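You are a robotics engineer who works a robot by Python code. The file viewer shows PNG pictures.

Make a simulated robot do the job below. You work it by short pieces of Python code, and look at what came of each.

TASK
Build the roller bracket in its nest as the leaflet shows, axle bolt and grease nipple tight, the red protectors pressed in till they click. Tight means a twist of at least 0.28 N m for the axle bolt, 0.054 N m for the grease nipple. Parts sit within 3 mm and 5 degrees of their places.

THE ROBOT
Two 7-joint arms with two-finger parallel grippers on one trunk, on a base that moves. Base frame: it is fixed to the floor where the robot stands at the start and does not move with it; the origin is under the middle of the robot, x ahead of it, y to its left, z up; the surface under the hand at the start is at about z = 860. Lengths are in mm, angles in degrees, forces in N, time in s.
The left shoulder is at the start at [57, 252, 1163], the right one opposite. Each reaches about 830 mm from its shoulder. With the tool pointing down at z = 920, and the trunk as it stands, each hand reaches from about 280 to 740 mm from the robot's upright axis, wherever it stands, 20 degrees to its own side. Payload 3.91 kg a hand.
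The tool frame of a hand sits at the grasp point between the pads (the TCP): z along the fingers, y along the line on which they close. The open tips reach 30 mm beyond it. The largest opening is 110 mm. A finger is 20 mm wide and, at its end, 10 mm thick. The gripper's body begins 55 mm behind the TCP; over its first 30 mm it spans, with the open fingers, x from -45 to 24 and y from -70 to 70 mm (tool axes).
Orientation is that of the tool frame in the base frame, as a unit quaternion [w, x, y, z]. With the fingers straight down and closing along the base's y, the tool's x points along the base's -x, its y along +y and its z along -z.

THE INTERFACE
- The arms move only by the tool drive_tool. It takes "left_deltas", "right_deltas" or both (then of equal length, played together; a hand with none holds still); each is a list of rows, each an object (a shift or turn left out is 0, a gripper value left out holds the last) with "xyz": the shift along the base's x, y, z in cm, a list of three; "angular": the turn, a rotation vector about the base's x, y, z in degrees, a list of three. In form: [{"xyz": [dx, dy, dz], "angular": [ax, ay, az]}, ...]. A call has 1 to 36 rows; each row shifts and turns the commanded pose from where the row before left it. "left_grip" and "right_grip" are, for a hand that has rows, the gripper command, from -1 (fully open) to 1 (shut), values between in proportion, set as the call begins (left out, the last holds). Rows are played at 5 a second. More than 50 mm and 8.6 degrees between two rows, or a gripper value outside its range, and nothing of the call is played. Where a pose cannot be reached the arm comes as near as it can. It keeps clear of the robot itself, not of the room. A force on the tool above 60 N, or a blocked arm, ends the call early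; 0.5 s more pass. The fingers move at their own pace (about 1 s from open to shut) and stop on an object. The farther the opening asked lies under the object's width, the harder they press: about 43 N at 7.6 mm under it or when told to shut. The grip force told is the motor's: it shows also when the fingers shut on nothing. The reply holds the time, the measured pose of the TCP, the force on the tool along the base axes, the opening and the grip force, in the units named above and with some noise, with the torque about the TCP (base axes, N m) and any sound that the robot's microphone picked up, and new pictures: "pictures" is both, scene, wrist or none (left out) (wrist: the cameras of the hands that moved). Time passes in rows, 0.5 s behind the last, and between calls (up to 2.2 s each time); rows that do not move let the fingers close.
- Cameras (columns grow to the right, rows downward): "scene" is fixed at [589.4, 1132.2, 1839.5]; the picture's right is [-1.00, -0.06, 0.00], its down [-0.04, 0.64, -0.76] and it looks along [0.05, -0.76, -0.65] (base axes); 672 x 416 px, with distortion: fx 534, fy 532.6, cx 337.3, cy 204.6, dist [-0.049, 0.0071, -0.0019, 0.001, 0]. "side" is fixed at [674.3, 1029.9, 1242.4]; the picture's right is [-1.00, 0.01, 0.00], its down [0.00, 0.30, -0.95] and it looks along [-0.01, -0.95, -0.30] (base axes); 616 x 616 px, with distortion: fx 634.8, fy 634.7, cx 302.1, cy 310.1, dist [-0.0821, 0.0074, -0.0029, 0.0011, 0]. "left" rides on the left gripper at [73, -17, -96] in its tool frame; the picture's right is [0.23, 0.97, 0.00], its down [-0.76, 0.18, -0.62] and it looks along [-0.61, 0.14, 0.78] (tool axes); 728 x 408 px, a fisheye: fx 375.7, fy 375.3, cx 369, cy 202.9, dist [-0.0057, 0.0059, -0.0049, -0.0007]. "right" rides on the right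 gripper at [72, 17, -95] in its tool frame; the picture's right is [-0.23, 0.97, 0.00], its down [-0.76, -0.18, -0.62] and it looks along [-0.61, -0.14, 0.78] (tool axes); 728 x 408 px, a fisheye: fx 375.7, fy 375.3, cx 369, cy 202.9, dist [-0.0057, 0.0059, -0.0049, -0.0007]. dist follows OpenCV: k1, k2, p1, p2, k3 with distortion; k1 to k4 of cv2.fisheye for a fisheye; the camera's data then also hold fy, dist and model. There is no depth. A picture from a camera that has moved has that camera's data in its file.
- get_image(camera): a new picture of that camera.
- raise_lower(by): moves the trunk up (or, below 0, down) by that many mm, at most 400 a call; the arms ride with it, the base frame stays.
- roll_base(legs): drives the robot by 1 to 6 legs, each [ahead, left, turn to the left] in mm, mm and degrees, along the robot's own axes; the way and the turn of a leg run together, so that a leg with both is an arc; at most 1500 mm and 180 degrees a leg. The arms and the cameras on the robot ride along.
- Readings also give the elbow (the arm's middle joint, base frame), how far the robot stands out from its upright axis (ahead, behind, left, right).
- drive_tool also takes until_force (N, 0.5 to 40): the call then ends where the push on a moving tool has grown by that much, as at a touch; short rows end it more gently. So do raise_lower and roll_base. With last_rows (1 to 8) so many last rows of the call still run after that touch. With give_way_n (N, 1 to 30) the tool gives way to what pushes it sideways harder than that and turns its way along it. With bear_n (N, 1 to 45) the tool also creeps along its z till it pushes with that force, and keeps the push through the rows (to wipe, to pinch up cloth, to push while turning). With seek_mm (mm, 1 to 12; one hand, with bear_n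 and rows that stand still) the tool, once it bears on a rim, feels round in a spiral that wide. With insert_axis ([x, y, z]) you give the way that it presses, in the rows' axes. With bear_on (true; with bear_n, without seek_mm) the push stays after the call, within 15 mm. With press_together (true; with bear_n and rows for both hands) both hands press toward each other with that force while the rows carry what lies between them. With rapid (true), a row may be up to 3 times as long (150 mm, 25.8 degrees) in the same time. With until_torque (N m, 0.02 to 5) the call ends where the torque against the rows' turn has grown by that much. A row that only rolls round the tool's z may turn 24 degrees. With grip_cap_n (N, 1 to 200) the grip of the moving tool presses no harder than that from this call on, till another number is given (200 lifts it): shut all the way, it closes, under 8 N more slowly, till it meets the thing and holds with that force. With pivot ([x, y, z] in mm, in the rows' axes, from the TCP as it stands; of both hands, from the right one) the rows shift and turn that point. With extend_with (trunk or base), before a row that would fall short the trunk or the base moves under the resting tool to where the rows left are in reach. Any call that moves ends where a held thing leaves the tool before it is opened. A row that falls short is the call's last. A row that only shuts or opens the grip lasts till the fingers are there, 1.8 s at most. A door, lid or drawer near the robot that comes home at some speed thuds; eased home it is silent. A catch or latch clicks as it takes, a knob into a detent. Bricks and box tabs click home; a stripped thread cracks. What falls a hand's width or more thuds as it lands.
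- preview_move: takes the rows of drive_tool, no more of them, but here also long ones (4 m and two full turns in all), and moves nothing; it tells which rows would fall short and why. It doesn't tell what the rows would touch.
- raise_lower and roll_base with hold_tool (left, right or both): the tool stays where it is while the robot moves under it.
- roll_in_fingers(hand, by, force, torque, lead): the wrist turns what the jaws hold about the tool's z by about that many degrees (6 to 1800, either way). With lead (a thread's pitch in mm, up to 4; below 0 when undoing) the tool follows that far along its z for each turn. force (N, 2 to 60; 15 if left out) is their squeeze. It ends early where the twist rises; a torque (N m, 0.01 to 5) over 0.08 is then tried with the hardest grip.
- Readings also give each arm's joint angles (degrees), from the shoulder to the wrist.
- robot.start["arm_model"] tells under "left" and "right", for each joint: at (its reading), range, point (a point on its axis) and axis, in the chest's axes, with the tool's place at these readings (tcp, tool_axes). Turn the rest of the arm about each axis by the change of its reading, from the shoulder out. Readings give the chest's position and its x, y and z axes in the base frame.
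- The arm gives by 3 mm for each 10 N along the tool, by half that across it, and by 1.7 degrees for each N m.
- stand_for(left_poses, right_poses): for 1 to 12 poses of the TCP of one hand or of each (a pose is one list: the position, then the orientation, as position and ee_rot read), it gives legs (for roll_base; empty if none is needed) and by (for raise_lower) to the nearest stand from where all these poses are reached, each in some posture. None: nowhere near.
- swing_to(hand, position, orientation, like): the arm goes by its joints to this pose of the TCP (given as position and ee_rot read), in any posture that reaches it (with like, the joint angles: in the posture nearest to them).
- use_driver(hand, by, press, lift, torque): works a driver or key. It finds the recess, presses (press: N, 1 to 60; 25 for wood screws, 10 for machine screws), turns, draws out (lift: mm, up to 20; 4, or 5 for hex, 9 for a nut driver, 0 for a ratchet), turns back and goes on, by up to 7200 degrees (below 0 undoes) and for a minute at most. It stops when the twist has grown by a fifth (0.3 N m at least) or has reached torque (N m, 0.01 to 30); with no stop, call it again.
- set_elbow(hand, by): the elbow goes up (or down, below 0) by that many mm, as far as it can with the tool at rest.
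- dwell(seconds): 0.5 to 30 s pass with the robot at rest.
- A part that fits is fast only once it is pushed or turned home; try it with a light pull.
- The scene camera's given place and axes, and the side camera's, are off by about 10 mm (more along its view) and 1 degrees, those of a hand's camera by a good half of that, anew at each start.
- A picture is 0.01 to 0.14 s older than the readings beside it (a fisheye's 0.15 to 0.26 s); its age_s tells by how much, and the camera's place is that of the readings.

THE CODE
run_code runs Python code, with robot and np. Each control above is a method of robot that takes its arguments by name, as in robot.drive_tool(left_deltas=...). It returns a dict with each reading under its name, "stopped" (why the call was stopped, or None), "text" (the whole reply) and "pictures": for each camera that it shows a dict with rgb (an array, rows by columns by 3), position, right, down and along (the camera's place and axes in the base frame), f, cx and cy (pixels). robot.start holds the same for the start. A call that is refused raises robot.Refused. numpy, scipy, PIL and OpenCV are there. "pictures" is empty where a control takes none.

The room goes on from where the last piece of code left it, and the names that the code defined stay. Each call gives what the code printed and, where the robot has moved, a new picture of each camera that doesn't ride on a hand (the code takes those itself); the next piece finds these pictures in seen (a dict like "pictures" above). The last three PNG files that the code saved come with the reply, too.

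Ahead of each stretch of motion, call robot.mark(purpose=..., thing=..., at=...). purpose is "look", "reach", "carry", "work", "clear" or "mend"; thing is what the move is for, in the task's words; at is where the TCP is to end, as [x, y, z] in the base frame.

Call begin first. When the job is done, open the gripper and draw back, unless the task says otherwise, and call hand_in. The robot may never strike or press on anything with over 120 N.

Request:
begin()

```text
The code runs in /workdir/runs/start0.
time_s: 0.0
left_position: [345.7, 120.1, 1174.9]
left_ee_rot: [0.0, 0.0, 1.0, 0.0]
left_wrist_force: [0.2, -0.1, -0.2]
left_moment: [-0.02, -0.04, 0.02]
left_finger_gap: 109.7
left_finger_force: 0.0
left_joint angles: [138.0, 34.7, -77.4, 119.2, 120.5, -102.0, 90.0]
left_elbow: [319.7, 416.3, 1285.7]
right_position: [391.2, -183.1, 1145.7]
right_ee_rot: [0.0, 0.0, 1.0, 0.0]
right_wrist_force: [-0.1, -0.3, 0.5]
right_moment: [-0.01, -0.02, -0.01]
right_finger_gap: 110.2
right_finger_force: 0.1
right_joint angles: [124.9, 43.2, -70.1, 117.8, -69.3, 109.7, -100.3]
right_elbow: [312.1, -460.7, 1221.8]
trunk travel left (down, up): [-424.0, 90.0]
robot x, y, heading: [-0.9, -1.7, 0.0]
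stands out: [436.0, 280.0, 485.0, 532.0]
chest position: [38.1, 0.1, 1170.3]
chest axes: [[0.9125, 0.0, -0.4091], [0.0, 1.0, 0.0], [0.4091, 0.0, 0.9125]]
at 0 s; pictures: scene, side
```

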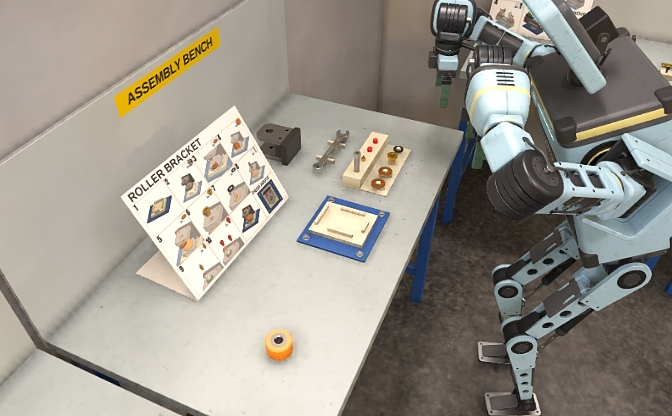

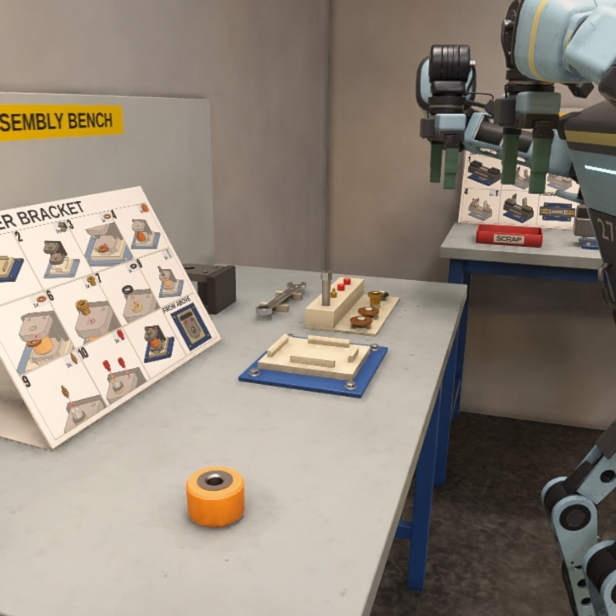

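```python
from PIL import Image
import cv2, json
print(robot.start.keys())
print(robot.start['arm_model'])
P={}
for c in ['scene','side','left','right']:
    r=robot.get_image(camera=c)
    p=r['pictures'][c]
    P[c]=p
    print(c,{k:v for k,v in p.items() if k!='rgb'})
Image.fromarray(P['left']['rgb']).resize((1456,816),Image.LANCZOS).save('l.png')
Image.fromarray(P['right']['rgb']).resize((1456,816),Image.LANCZOS).save('r.png')
Image.fromarray(P['side']['rgb']).crop((0,170,240,460)).resize((1200,1450),Image.LANCZOS).save('s.png')
```

```text
dict_keys(['stopped', 'text', 'time_s', 'left_position', 'left_ee_rot', 'left_wrist_force', 'left_moment', 'left_finger_gap', 'left_finger_force', 'left_joint angles', 'left_elbow', 'right_position', 'right_ee_rot', 'right_wrist_force', 'right_moment', 'right_finger_gap', 'right_finger_force', 'right_joint angles', 'right_elbow', 'trunk travel left (down, up)', 'robot x, y, heading', 'stands out', 'chest position', 'chest axes', 'pictures', 'arm_model'])
{'left': {'at': [137.95, 34.67, -77.39, 119.2, 120.5, -101.99, 90.05], 'range': [[-66.0, 170.0], [-23.0, 147.0], [-147.0, 147.0], [2.0, 144.0], [-164.0, 164.0], [-115.0, 115.0], [-172.0, 172.0]], 'point': [[20.0, 182.0, 0.0], [20.0, 252.0, 0.0], [75.0, 308.8, 61.0], [209.6, 417.2, 220.0], [218.7, 324.2, 262.8], [200.7, 119.9, 302.4], [223.3, 119.9, 252.2]], 'axis': [[0.0, -1.0, 0.0], [-0.7426, 0.0, 0.6697], [-0.5508, -0.5688, -0.6108], [0.8079, -0.1796, -0.5613], [0.0858, 0.9781, -0.1895], [-0.9124, 0.0007, -0.4093], [-0.4093, 0.0003, 0.9124]], 'slides': [False, False, False, False, False, False, False], 'tcp': [278.5, 119.8, 129.0], 'tool_axes': [[-0.9124, -0.0001, -0.4093], [0.0, 1.0, -0.0004], [0.4093, -0.0003, -0.9124]]}, 'right': {'at': [124.88, 43.2, -70.13, 117.83, -69.34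, 109.75, -100.34], 'range': [[-66.0, 170.0], [-23.0, 147.0], [-147.0, 147.0], [2.0, 144.0], [-164.0, 164.0], [-115.0, 115.0], [-172.0, 172.0]], 'point': [[20.0, -182.0, 0.0], [20.0, -252.0, 0.0], [79.7, -320.3, 41.6], [229.0, -459.2, 158.2], [251.1, -376.8, 215.4], [254.5, -183.4, 294.3], [277.0, -183.4, 244.1]], 'axis': [[0.0, -1.0, 0.0], [0.5719, 0.0, -0.8203], [0.598, -0.6845, 0.4169], [-0.7287, -0.2478, 0.6384], [0.0159, 0.9258, 0.3776], [-0.8977, 0.1796, -0.4024], [0.4091, 0.0001, -0.9125]], 'slides': [False, False, False, False, False, False, False], 'tcp': [332.2, -183.3, 120.9], 'tool_axes': [[-0.9125, 0.0002, -0.4091], [0.0001, 1.0, 0.0002], [0.4091, 0.0001, -0.9125]]}}
scene {'position': array([ 589.4, 1132.2, 1839.5]), 'right': array([-0.998 , -0.0639,  0.    ]), 'down': array([-0.0413,  0.6442, -0.7638]), 'along': array([ 0.0488, -0.7622, -0.6455]), 'f': 534.0, 'cx': 337.3, 'cy': 204.6, 'fy': 532.6, 'dist': array([-0.049 ,  0.0071, -0.0019,  0.001 ,  0.    ]), 'model': 'radial', 'age_s': 0.091}
side {'position': array([ 674.3, 1029.9, 1242.4]), 'right': array([-1.    ,  0.0064,  0.    ]), 'down': array([ 0.0019,  0.2965, -0.955 ]), 'along': array([-0.0061, -0.955 , -0.2965]), 'f': 634.8, 'cx': 302.1, 'cy': 310.1, 'fy': 634.7, 'dist': array([-0.0821,  0.0074, -0.0029,  0.0011,  0.    ]), 'model': 'radial', 'age_s': 0.094}
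left {'position': array([ 273.7,  102.9, 1270.5]), 'right': array([-0.2272,  0.9738, -0.0019]), 'down': array([0.7602, 0.1786, 0.6246]), 'along': array([ 0.6086,  0.1405, -0.781 ]), 'f': 375.7, 'cx': 369.0, 'cy': 202.9, 'fy': 375.3, 'dist': array([-0.0057,  0.0059, -0.0049, -0.0007]), 'model': 'fisheye', 'age_s': 0.184}
right {'position': array([ 319.7, -167.7, 1239.9]), 'right': array([0.227 , 0.9739, 0.0013]), 'down': array([ 0.7613, -0.1783,  0.6233]), 'along': array([ 0.6073, -0.1404, -0.7819]), 'f': 375.7, 'cx': 369.0, 'cy': 202.9, 'fy': 375.3, 'dist': array([-0.0057,  0.0059, -0.0049, -0.0007]), 'model': 'fisheye', 'age_s': 0.231}
at 0 s; pictures: l.png, r.png, s.png
```

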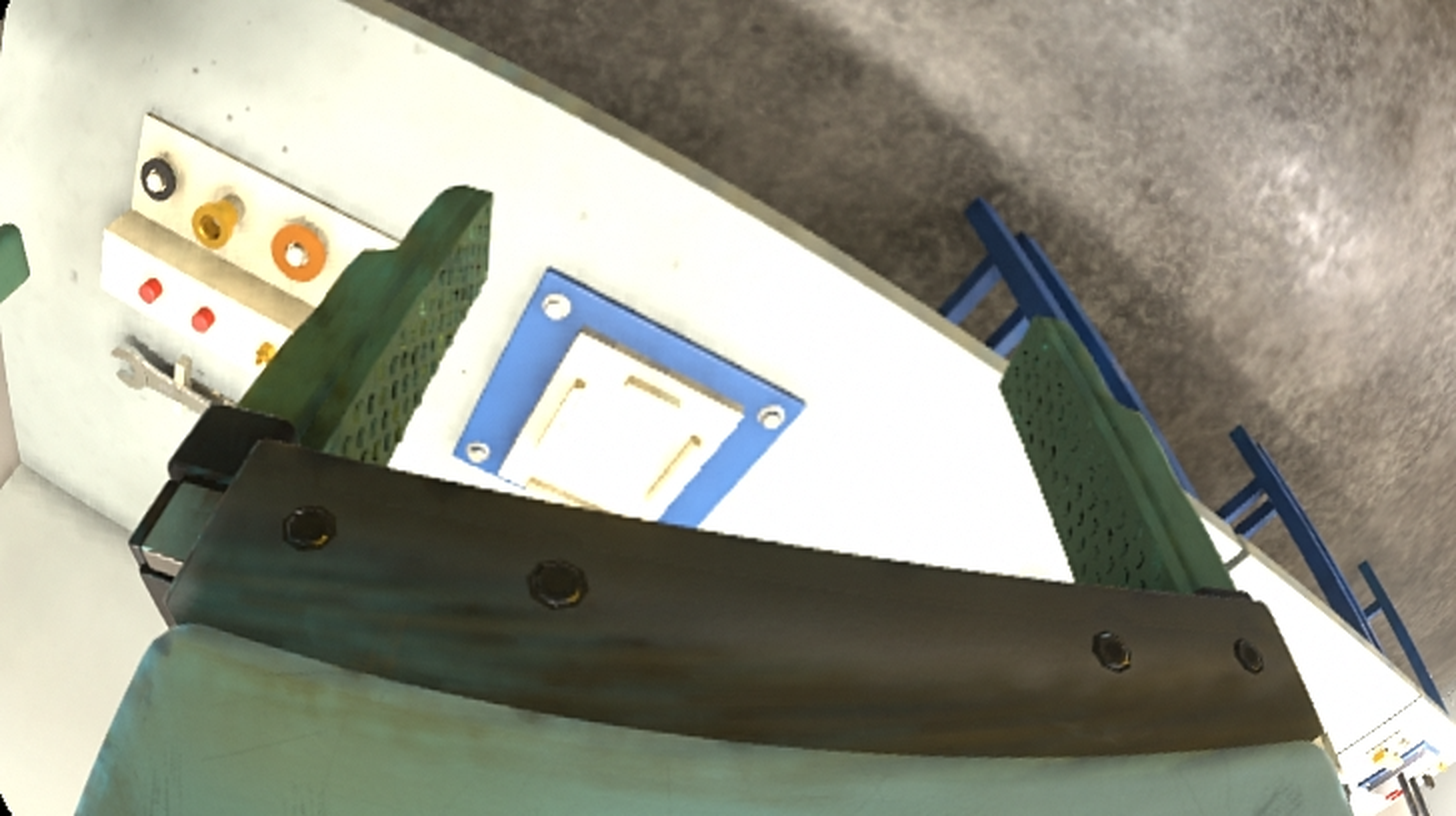

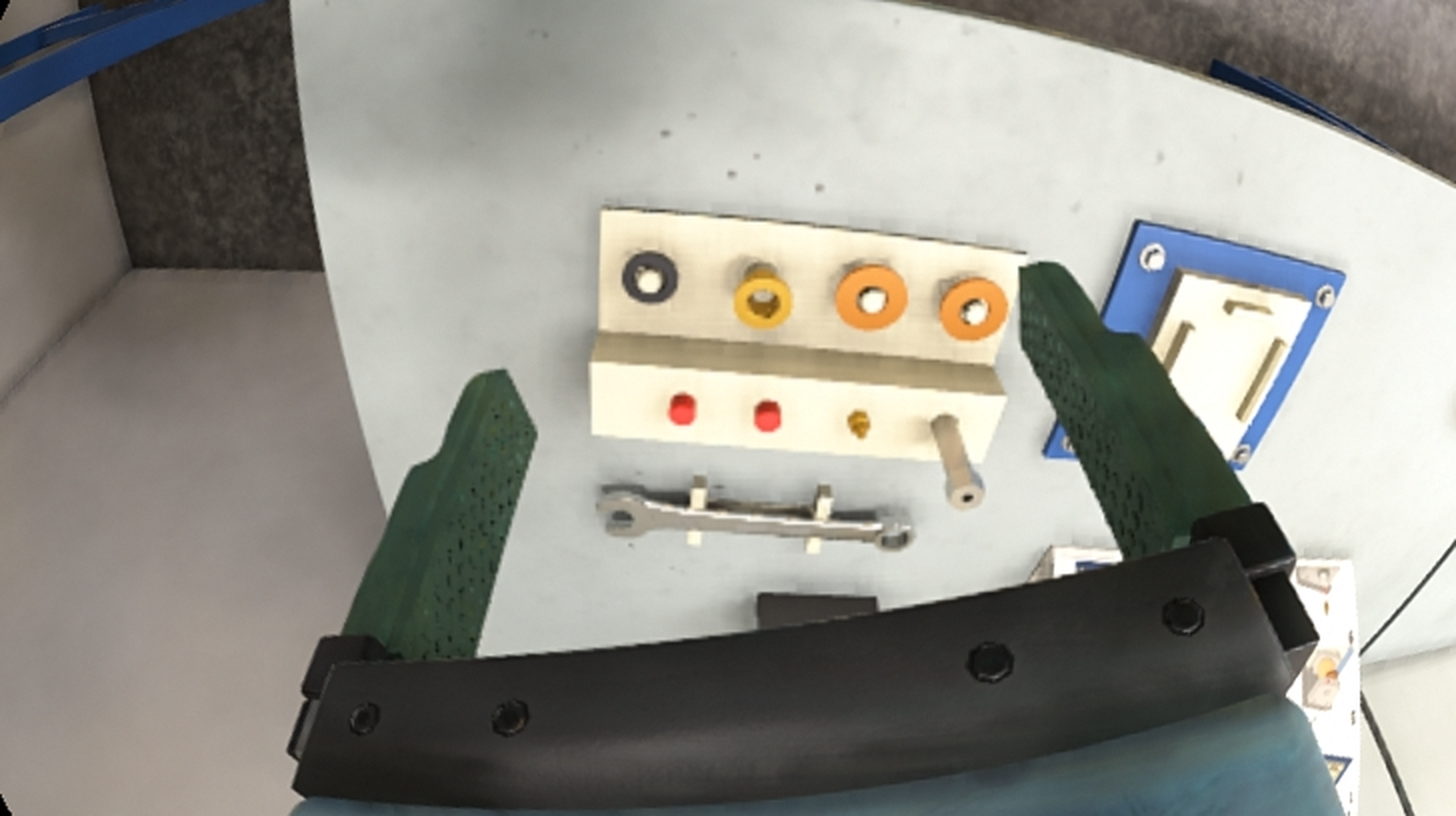

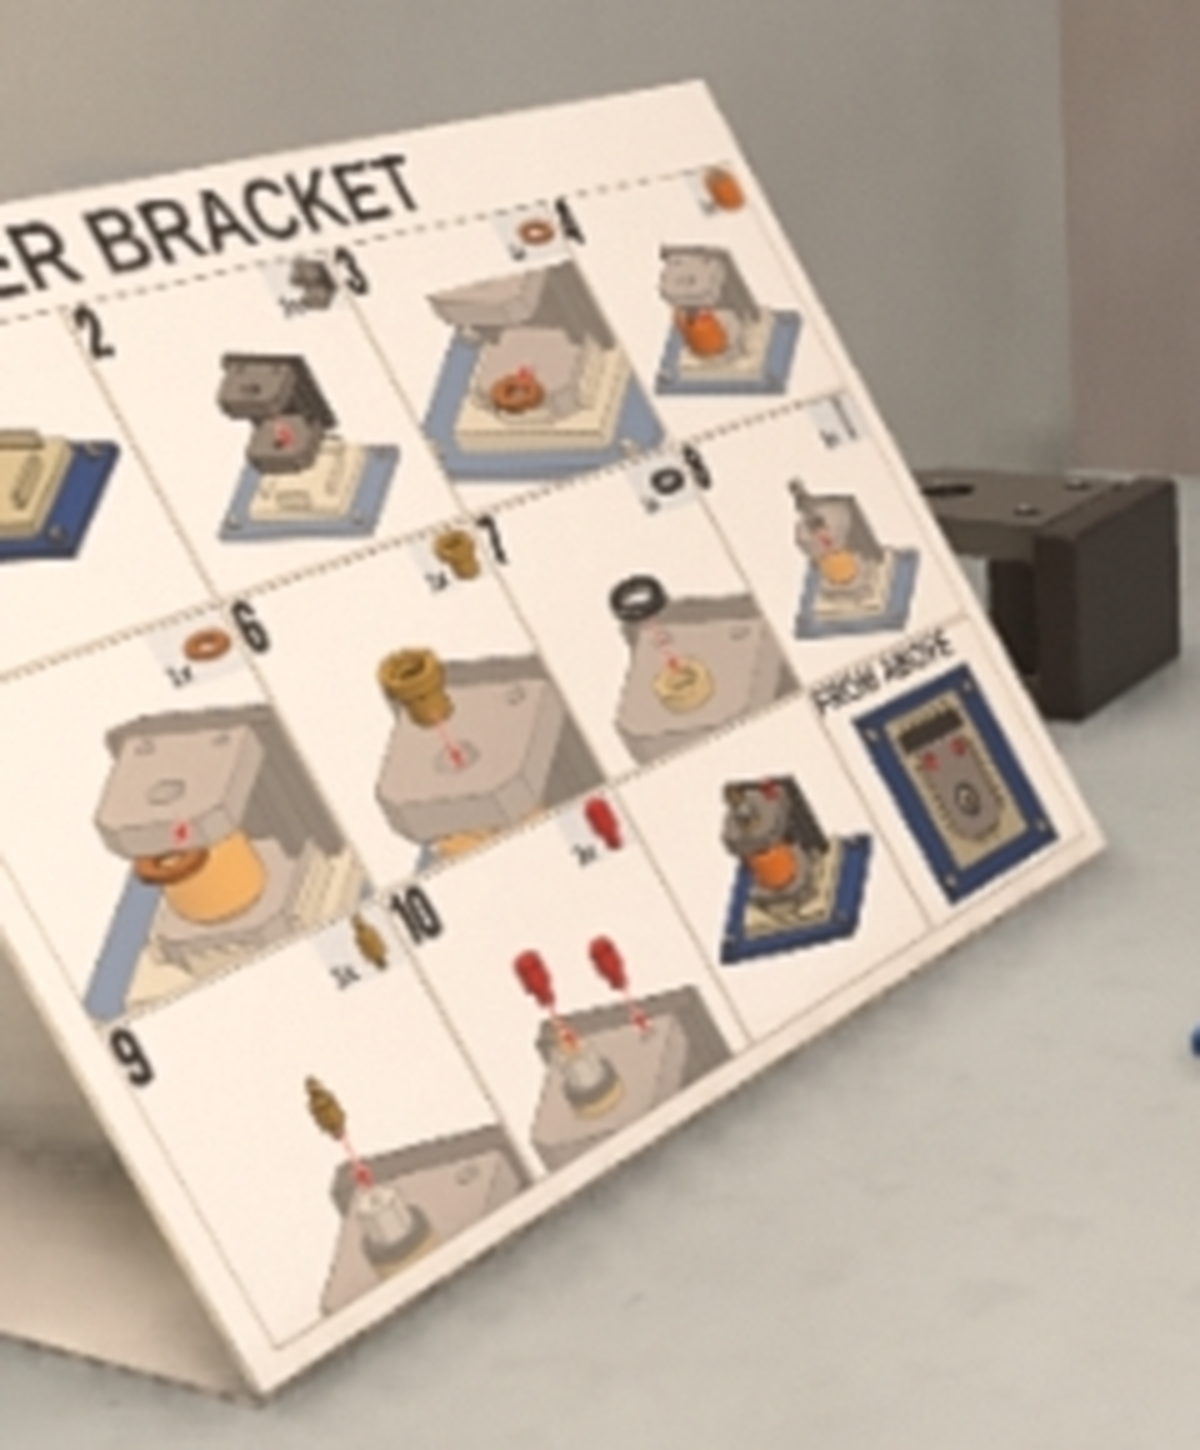

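```python
def avg(cam,n=8):
    acc=None
    for i in range(n):
        p=robot.get_image(camera=cam)['pictures'][cam]
        a=p['rgb'].astype(np.float32)
        acc=a if acc is None else acc+a
    q=dict(p); q['rgb']=np.clip(acc/n,0,255).astype(np.uint8); q['f32']=acc/n
    return q
A={c:avg(c,12) for c in ['scene','side','left','right']}
def crop(p,box,s,name):
    im=Image.fromarray(p['rgb']).crop(box)
    im=im.resize((int(im.width*s),int(im.height*s)),Image.LANCZOS); im.save(name)
crop(A['scene'],(110,95,300,310),7,'a.png')
crop(A['scene'],(240,110,430,275),7,'b.png')
crop(A['side'],(170,245,420,410),6,'c.png')
print(robot.get_image(camera='side')['text'])
```

```text
taken
at 0 s; pictures: a.png, b.png, c.png
```

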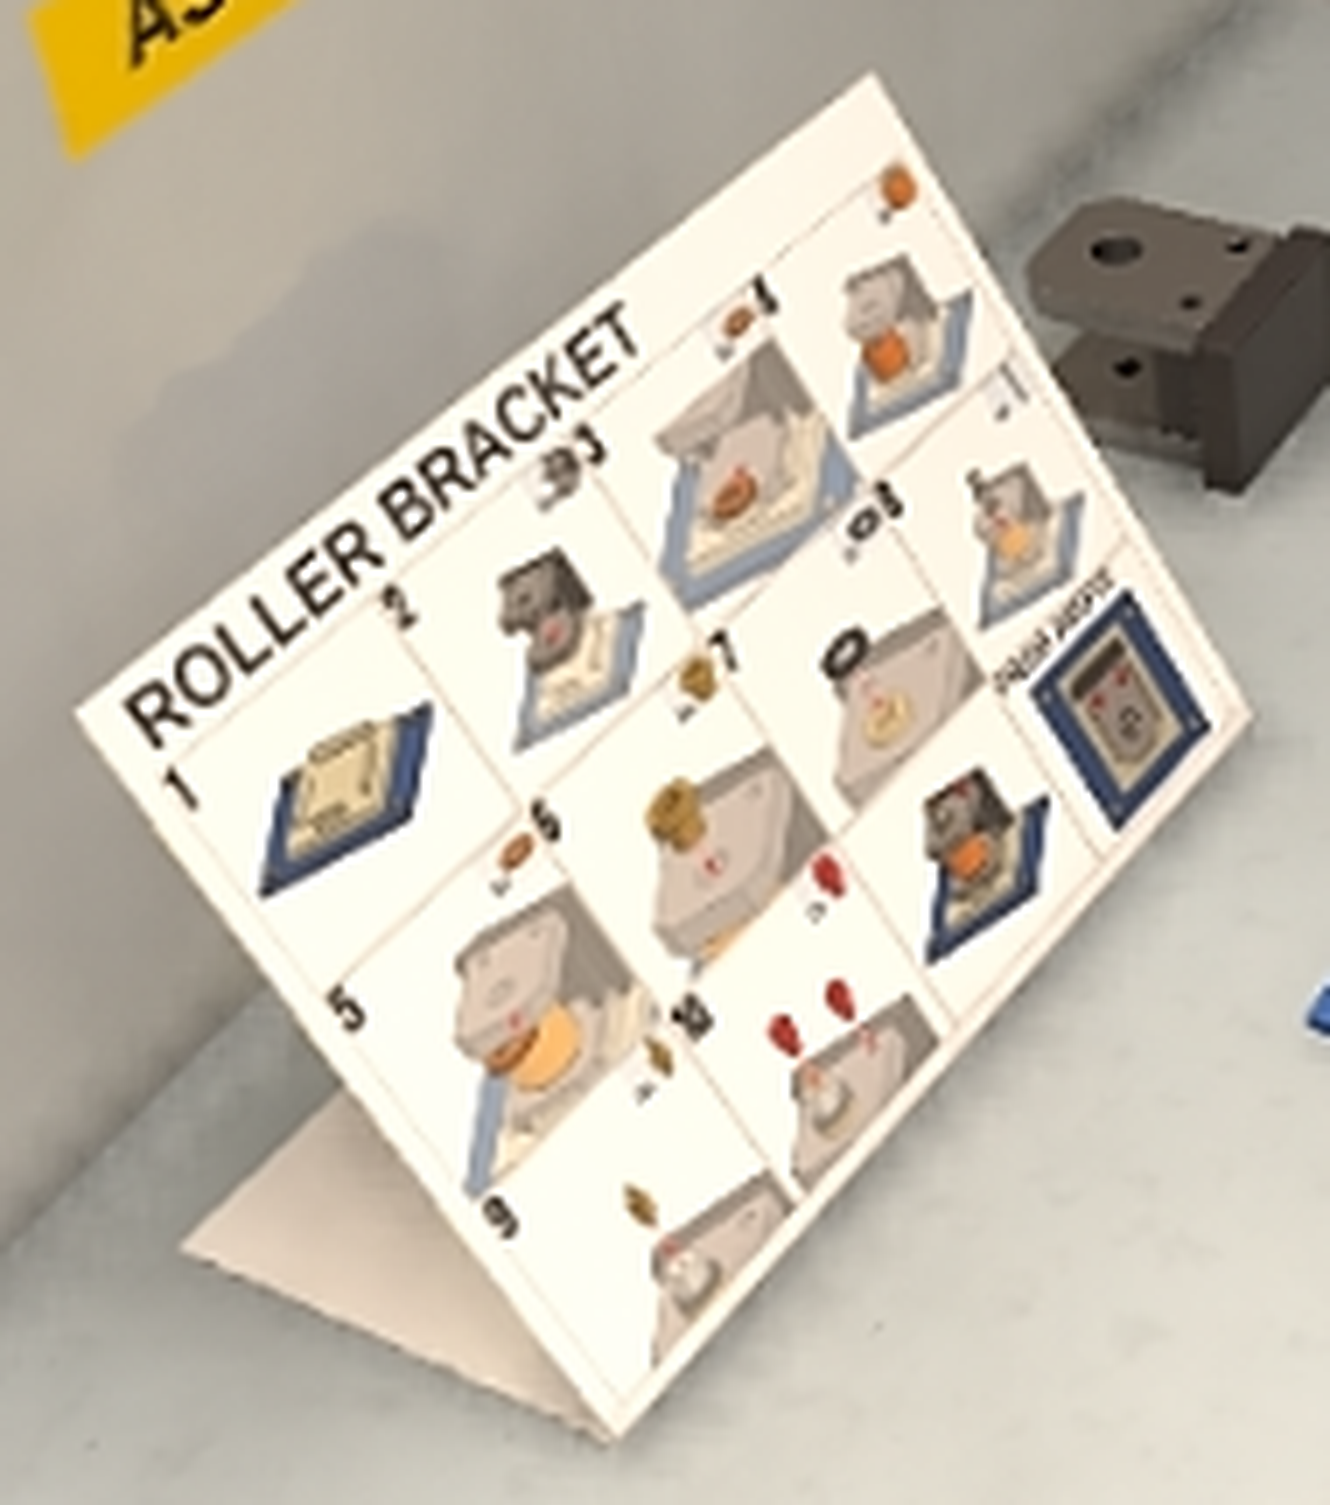

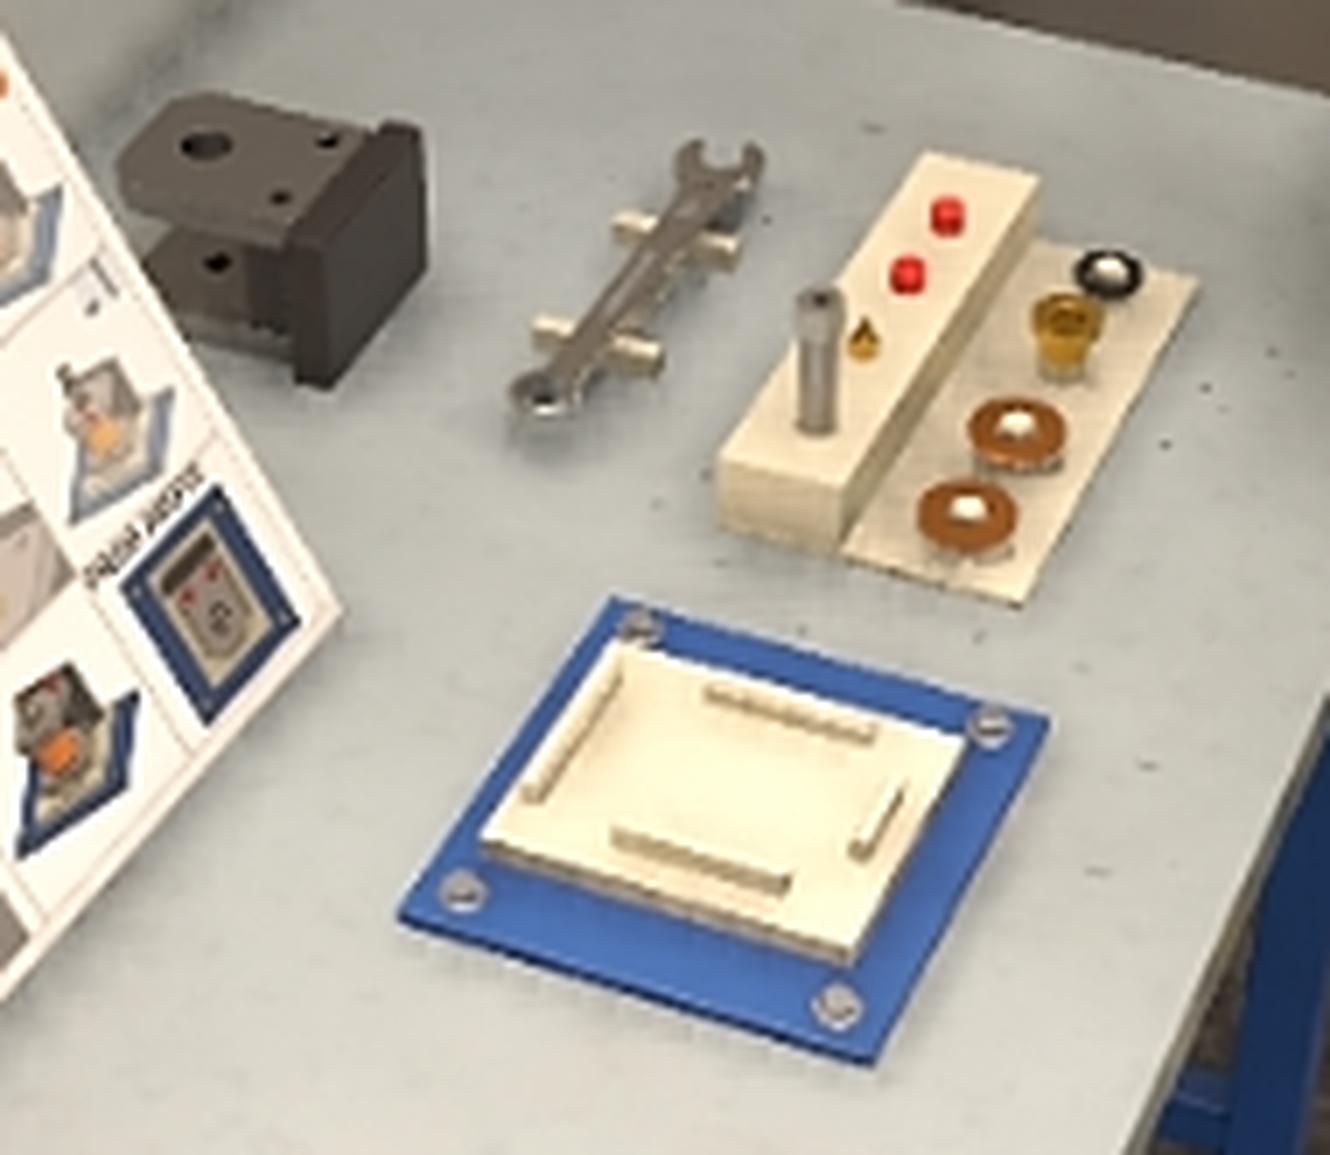

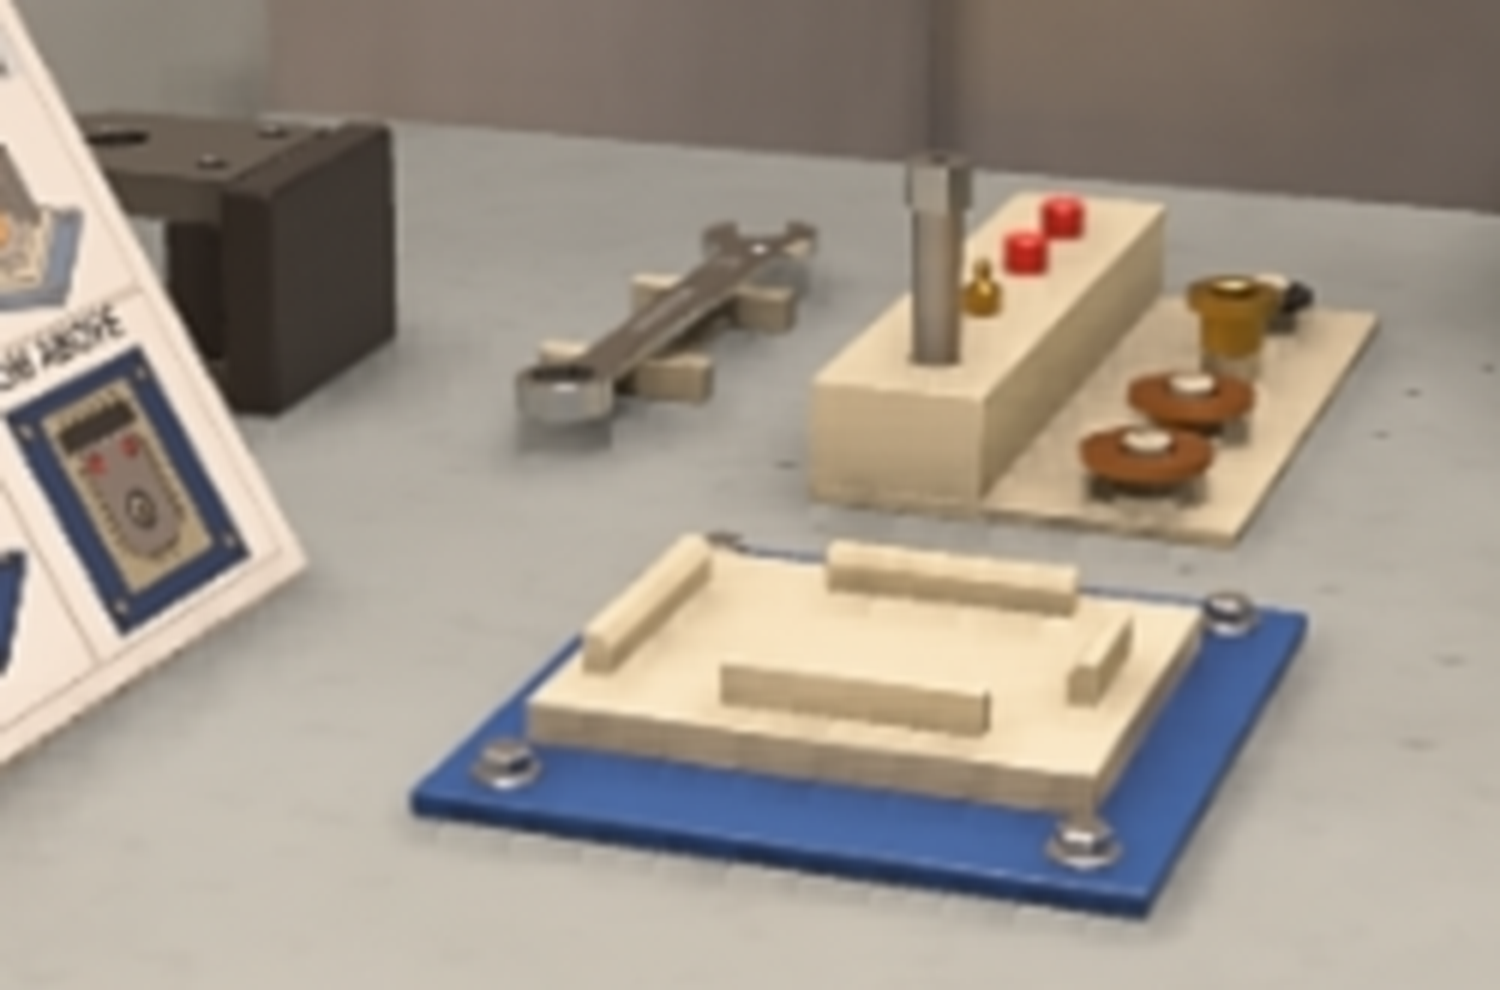

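```python
from scipy.spatial.transform import Rotation as Rot
from scipy.optimize import least_squares
def camR(p): 
    R=np.stack([p['right'],p['down'],p['along']],1).astype(float)
    u,s,vt=np.linalg.svd(R); return u@vt
def proj(p,X,R=None,t=None):
    X=np.asarray(X,float); sh=X.shape[:-1]; X=X.reshape(-1,3)
    R=camR(p) if R is None else R; t=p['position'] if t is None else t
    c=(X-t)@R
    d=p['dist']
    if p['model']=='fisheye':
        r=np.hypot(c[:,0],c[:,1]); th=np.arctan2(r,c[:,2])
        td=th*(1+d[0]*th**2+d[1]*th**4+d[2]*th**6+d[3]*th**8)
        s=td/np.maximum(r,1e-9); x=c[:,0]*s; y=c[:,1]*s
    else:
        a=c[:,0]/c[:,2]; b=c[:,1]/c[:,2]; r2=a*a+b*b
        k=1+d[0]*r2+d[1]*r2**2+d[4]*r2**3
        x=a*k+2*d[2]*a*b+d[3]*(r2+2*a*a); y=b*k+d[2]*(r2+2*b*b)+2*d[3]*a*b
    return np.stack([p['f']*x+p['cx'],p['fy']*y+p['cy']],1).reshape(*sh,2)
def ray(p,uv,R=None):
    uv=np.asarray(uv,float).reshape(-1,1,2)
    K=np.array([[p['f'],0,p['cx']],[0,p['fy'],p['cy']],[0,0,1]])
    if p['model']=='fisheye':
        x=(uv[:,0,0]-p['cx'])/p['f']; y=(uv[:,0,1]-p['cy'])/p['fy']; td=np.hypot(x,y); th=td.copy(); d=p['dist']
        for i in range(20): th=td/(1+d[0]*th**2+d[1]*th**4+d[2]*th**6+d[3]*th**8)
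        s=np.sin(th)/np.maximum(td,1e-9); c=np.stack([x*s,y*s,np.cos(th)],1)
    else:
        n=cv2.undistortPoints(uv,K,np.array(p['dist'])).reshape(-1,2); c=np.c_[n,np.ones(len(n))]; c/=np.linalg.norm(c,axis=1)[:,None]
    R=camR(p) if R is None else R
    return c@R.T
def onz(p,uv,z):
    d=ray(p,uv); t=(z-p['position'][2])/d[:,2]
    return (p['position']+d*t[:,None]).squeeze()
def tri(obs):
    M=np.zeros((3,3)); b=np.zeros(3)
    for p,uv in obs:
        d=ray(p,uv)[0]; Q=np.eye(3)-np.outer(d,d); M+=Q; b+=Q@p['position']
    X=np.linalg.solve(M,b)
    return X,[np.round(proj(p,X)-uv,1) for p,uv in obs]
def uncrop(box,s,xy): return np.array([box[0]+xy[0]/s-0.5, box[1]+xy[1]/s-0.5])
# leaflet corners
bs=(110,95);
TLs=uncrop(bs,7,(74,712));TRs=uncrop(bs,7,(872,68));BRs=uncrop(bs,7,(1255,712));BLs=uncrop(bs,7,(617,1440))
TRd=uncrop((0,170),5,(703,78));BRd=uncrop((0,170),5,(1107,848));BLd=uncrop((0,170),5,(263,1397))
for a,b in [(TRs,TRd),(BRs,BRd),(BLs,BLd)]: print(tri([(A['scene'],a),(A['side'],b)]))
TR=tri([(A['scene'],TRs),(A['side'],TRd)])[0];BR=tri([(A['scene'],BRs),(A['side'],BRd)])[0];BL=tri([(A['scene'],BLs),(A['side'],BLd)])[0]
TL=TR+BL-BR
def warp(p,O,U,V,w,h):
    u,v=np.meshgrid((np.arange(w)+.5)/w,(np.arange(h)+.5)/h)
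    X=O+u[...,None]*U+v[...,None]*V
    m=proj(p,X).astype(np.float32)
    return cv2.remap(p['rgb'],m[...,0],m[...,1],cv2.INTER_LANCZOS4)
U=TR-TL;V=BL-TL
Image.fromarray(warp(A['side'],TL-.05*U-.05*V,U*1.1,V*1.1,1600,1200)).save('a.png')
Image.fromarray(warp(A['scene'],TL-.05*U-.05*V,U*1.1,V*1.1,1600,1200)).save('b.png')
```

```text
(array([ 952.78751612, -116.65902163, 1121.08443992]), [array([-1.8,  0. ]), array([2.7, 0.1])])
(array([813.51342302, -72.70318124, 843.89156162]), [array([-1.3, -0.1]), array([2. , 0.2])])
(array([978.46144126, 336.1470516 , 846.01301316]), [array([-1.6,  0.3]), array([ 3.2, -0.4])])
at 0 s; pictures: a.png, b.png
```

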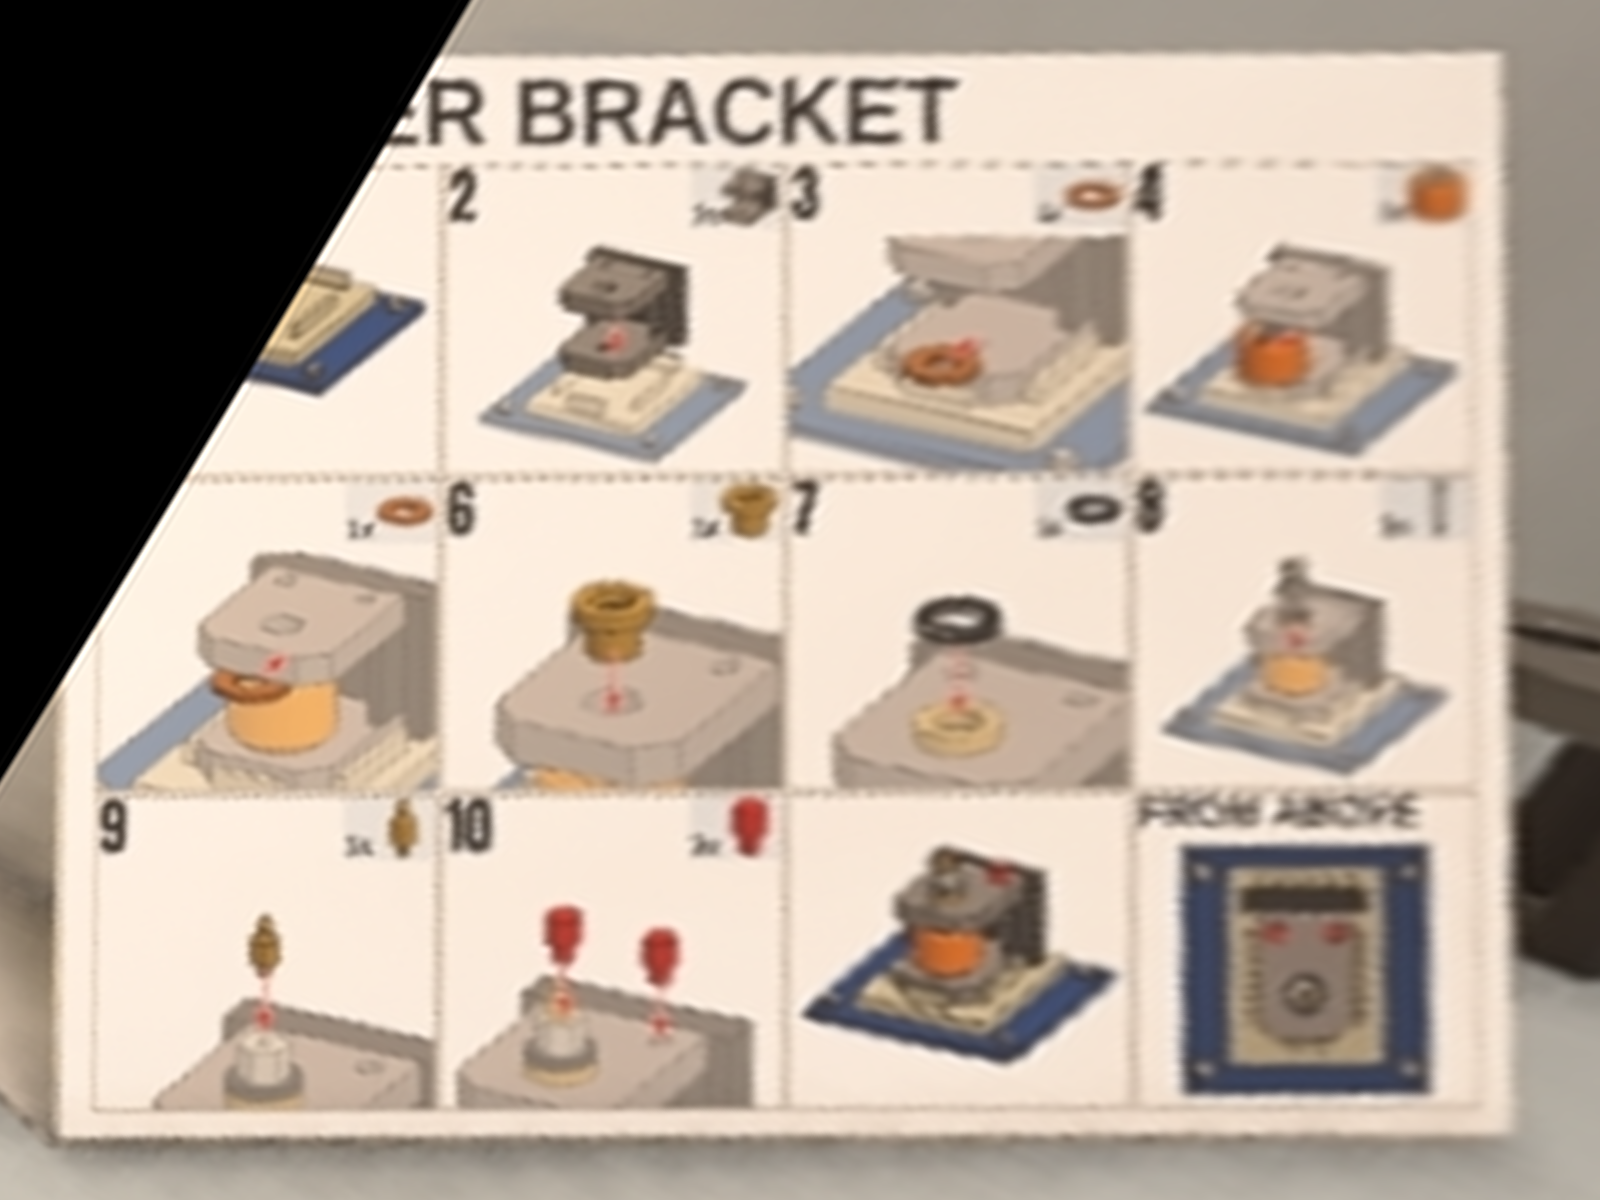

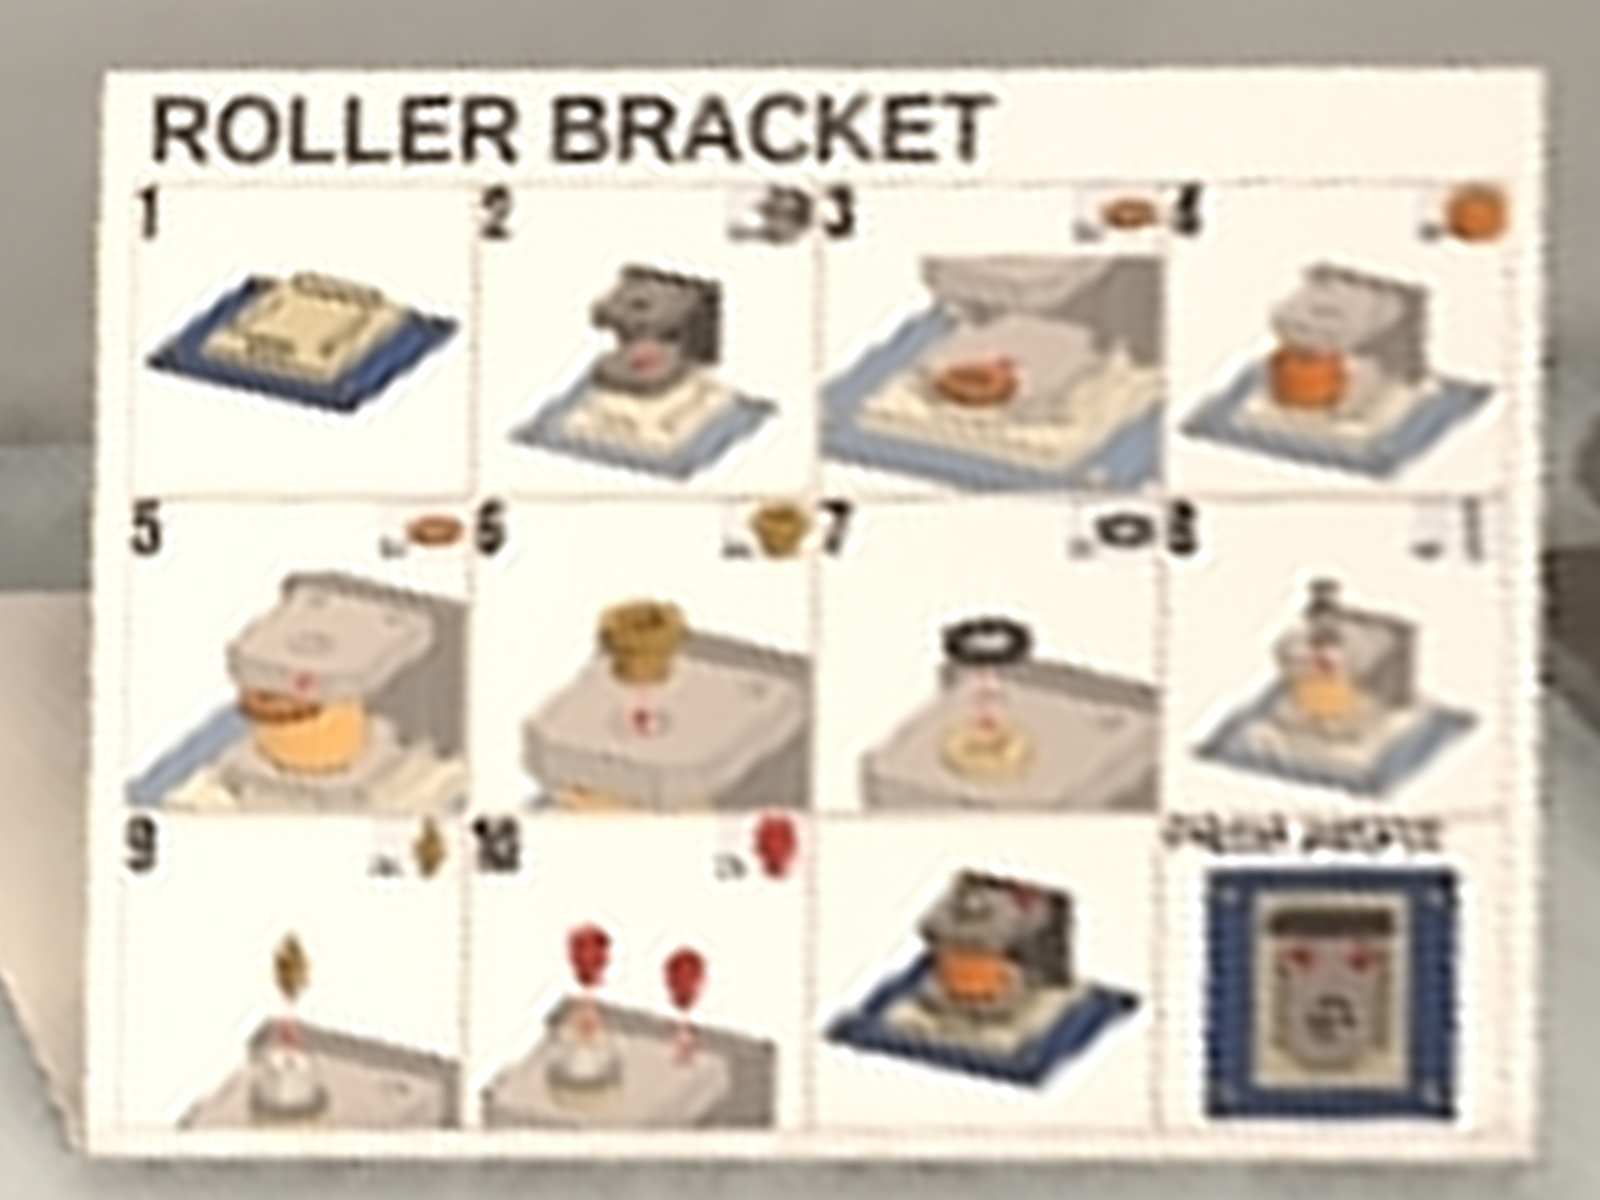

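```python
from PIL import ImageDraw
def gcrop(p,box,s,name,pts=None,step=10,lines=None,gamma=1.0):
    a=p['rgb']
    if gamma!=1.0: a=(255*(a/255.)**gamma).astype(np.uint8)
    im=Image.fromarray(a).crop(box)
    im=im.resize((int(im.width*s),int(im.height*s)),Image.BICUBIC)
    d=ImageDraw.Draw(im)
    f=lambda u,v:((u-box[0]+.5)*s,(v-box[1]+.5)*s)
    if step:
        for u in range((box[0]//step+1)*step,box[2],step):
            x=f(u,0)[0]; d.line([(x,0),(x,8)],fill=(255,0,255)); d.text((x+2,8),str(u),fill=(255,0,255))
        for v in range((box[1]//step+1)*step,box[3],step):
            y=f(0,v)[1]; d.line([(0,y),(8,y)],fill=(255,0,255)); d.text((10,y-4),str(v),fill=(255,0,255))
    if pts is not None:
        for u,v in np.reshape(pts,(-1,2)):
            x,y=f(u,v); d.line([(x-5,y),(x+5,y)],fill=(0,255,0)); d.line([(x,y-5),(x,y+5)],fill=(0,255,0))
    if lines is not None:
        for L in lines:
            d.line([f(u,v) for u,v in L],fill=(0,255,0))
    im.save(name)
gcrop(A['right'],(280,90,530,320),6,'a.png')
gcrop(A['right'],(500,90,700,320),6,'b.png')
gcrop(A['left'],(40,40,420,280),4,'c.png',gamma=2.5)
```

```text
at 0 s; pictures: a.png, b.png, c.png
```

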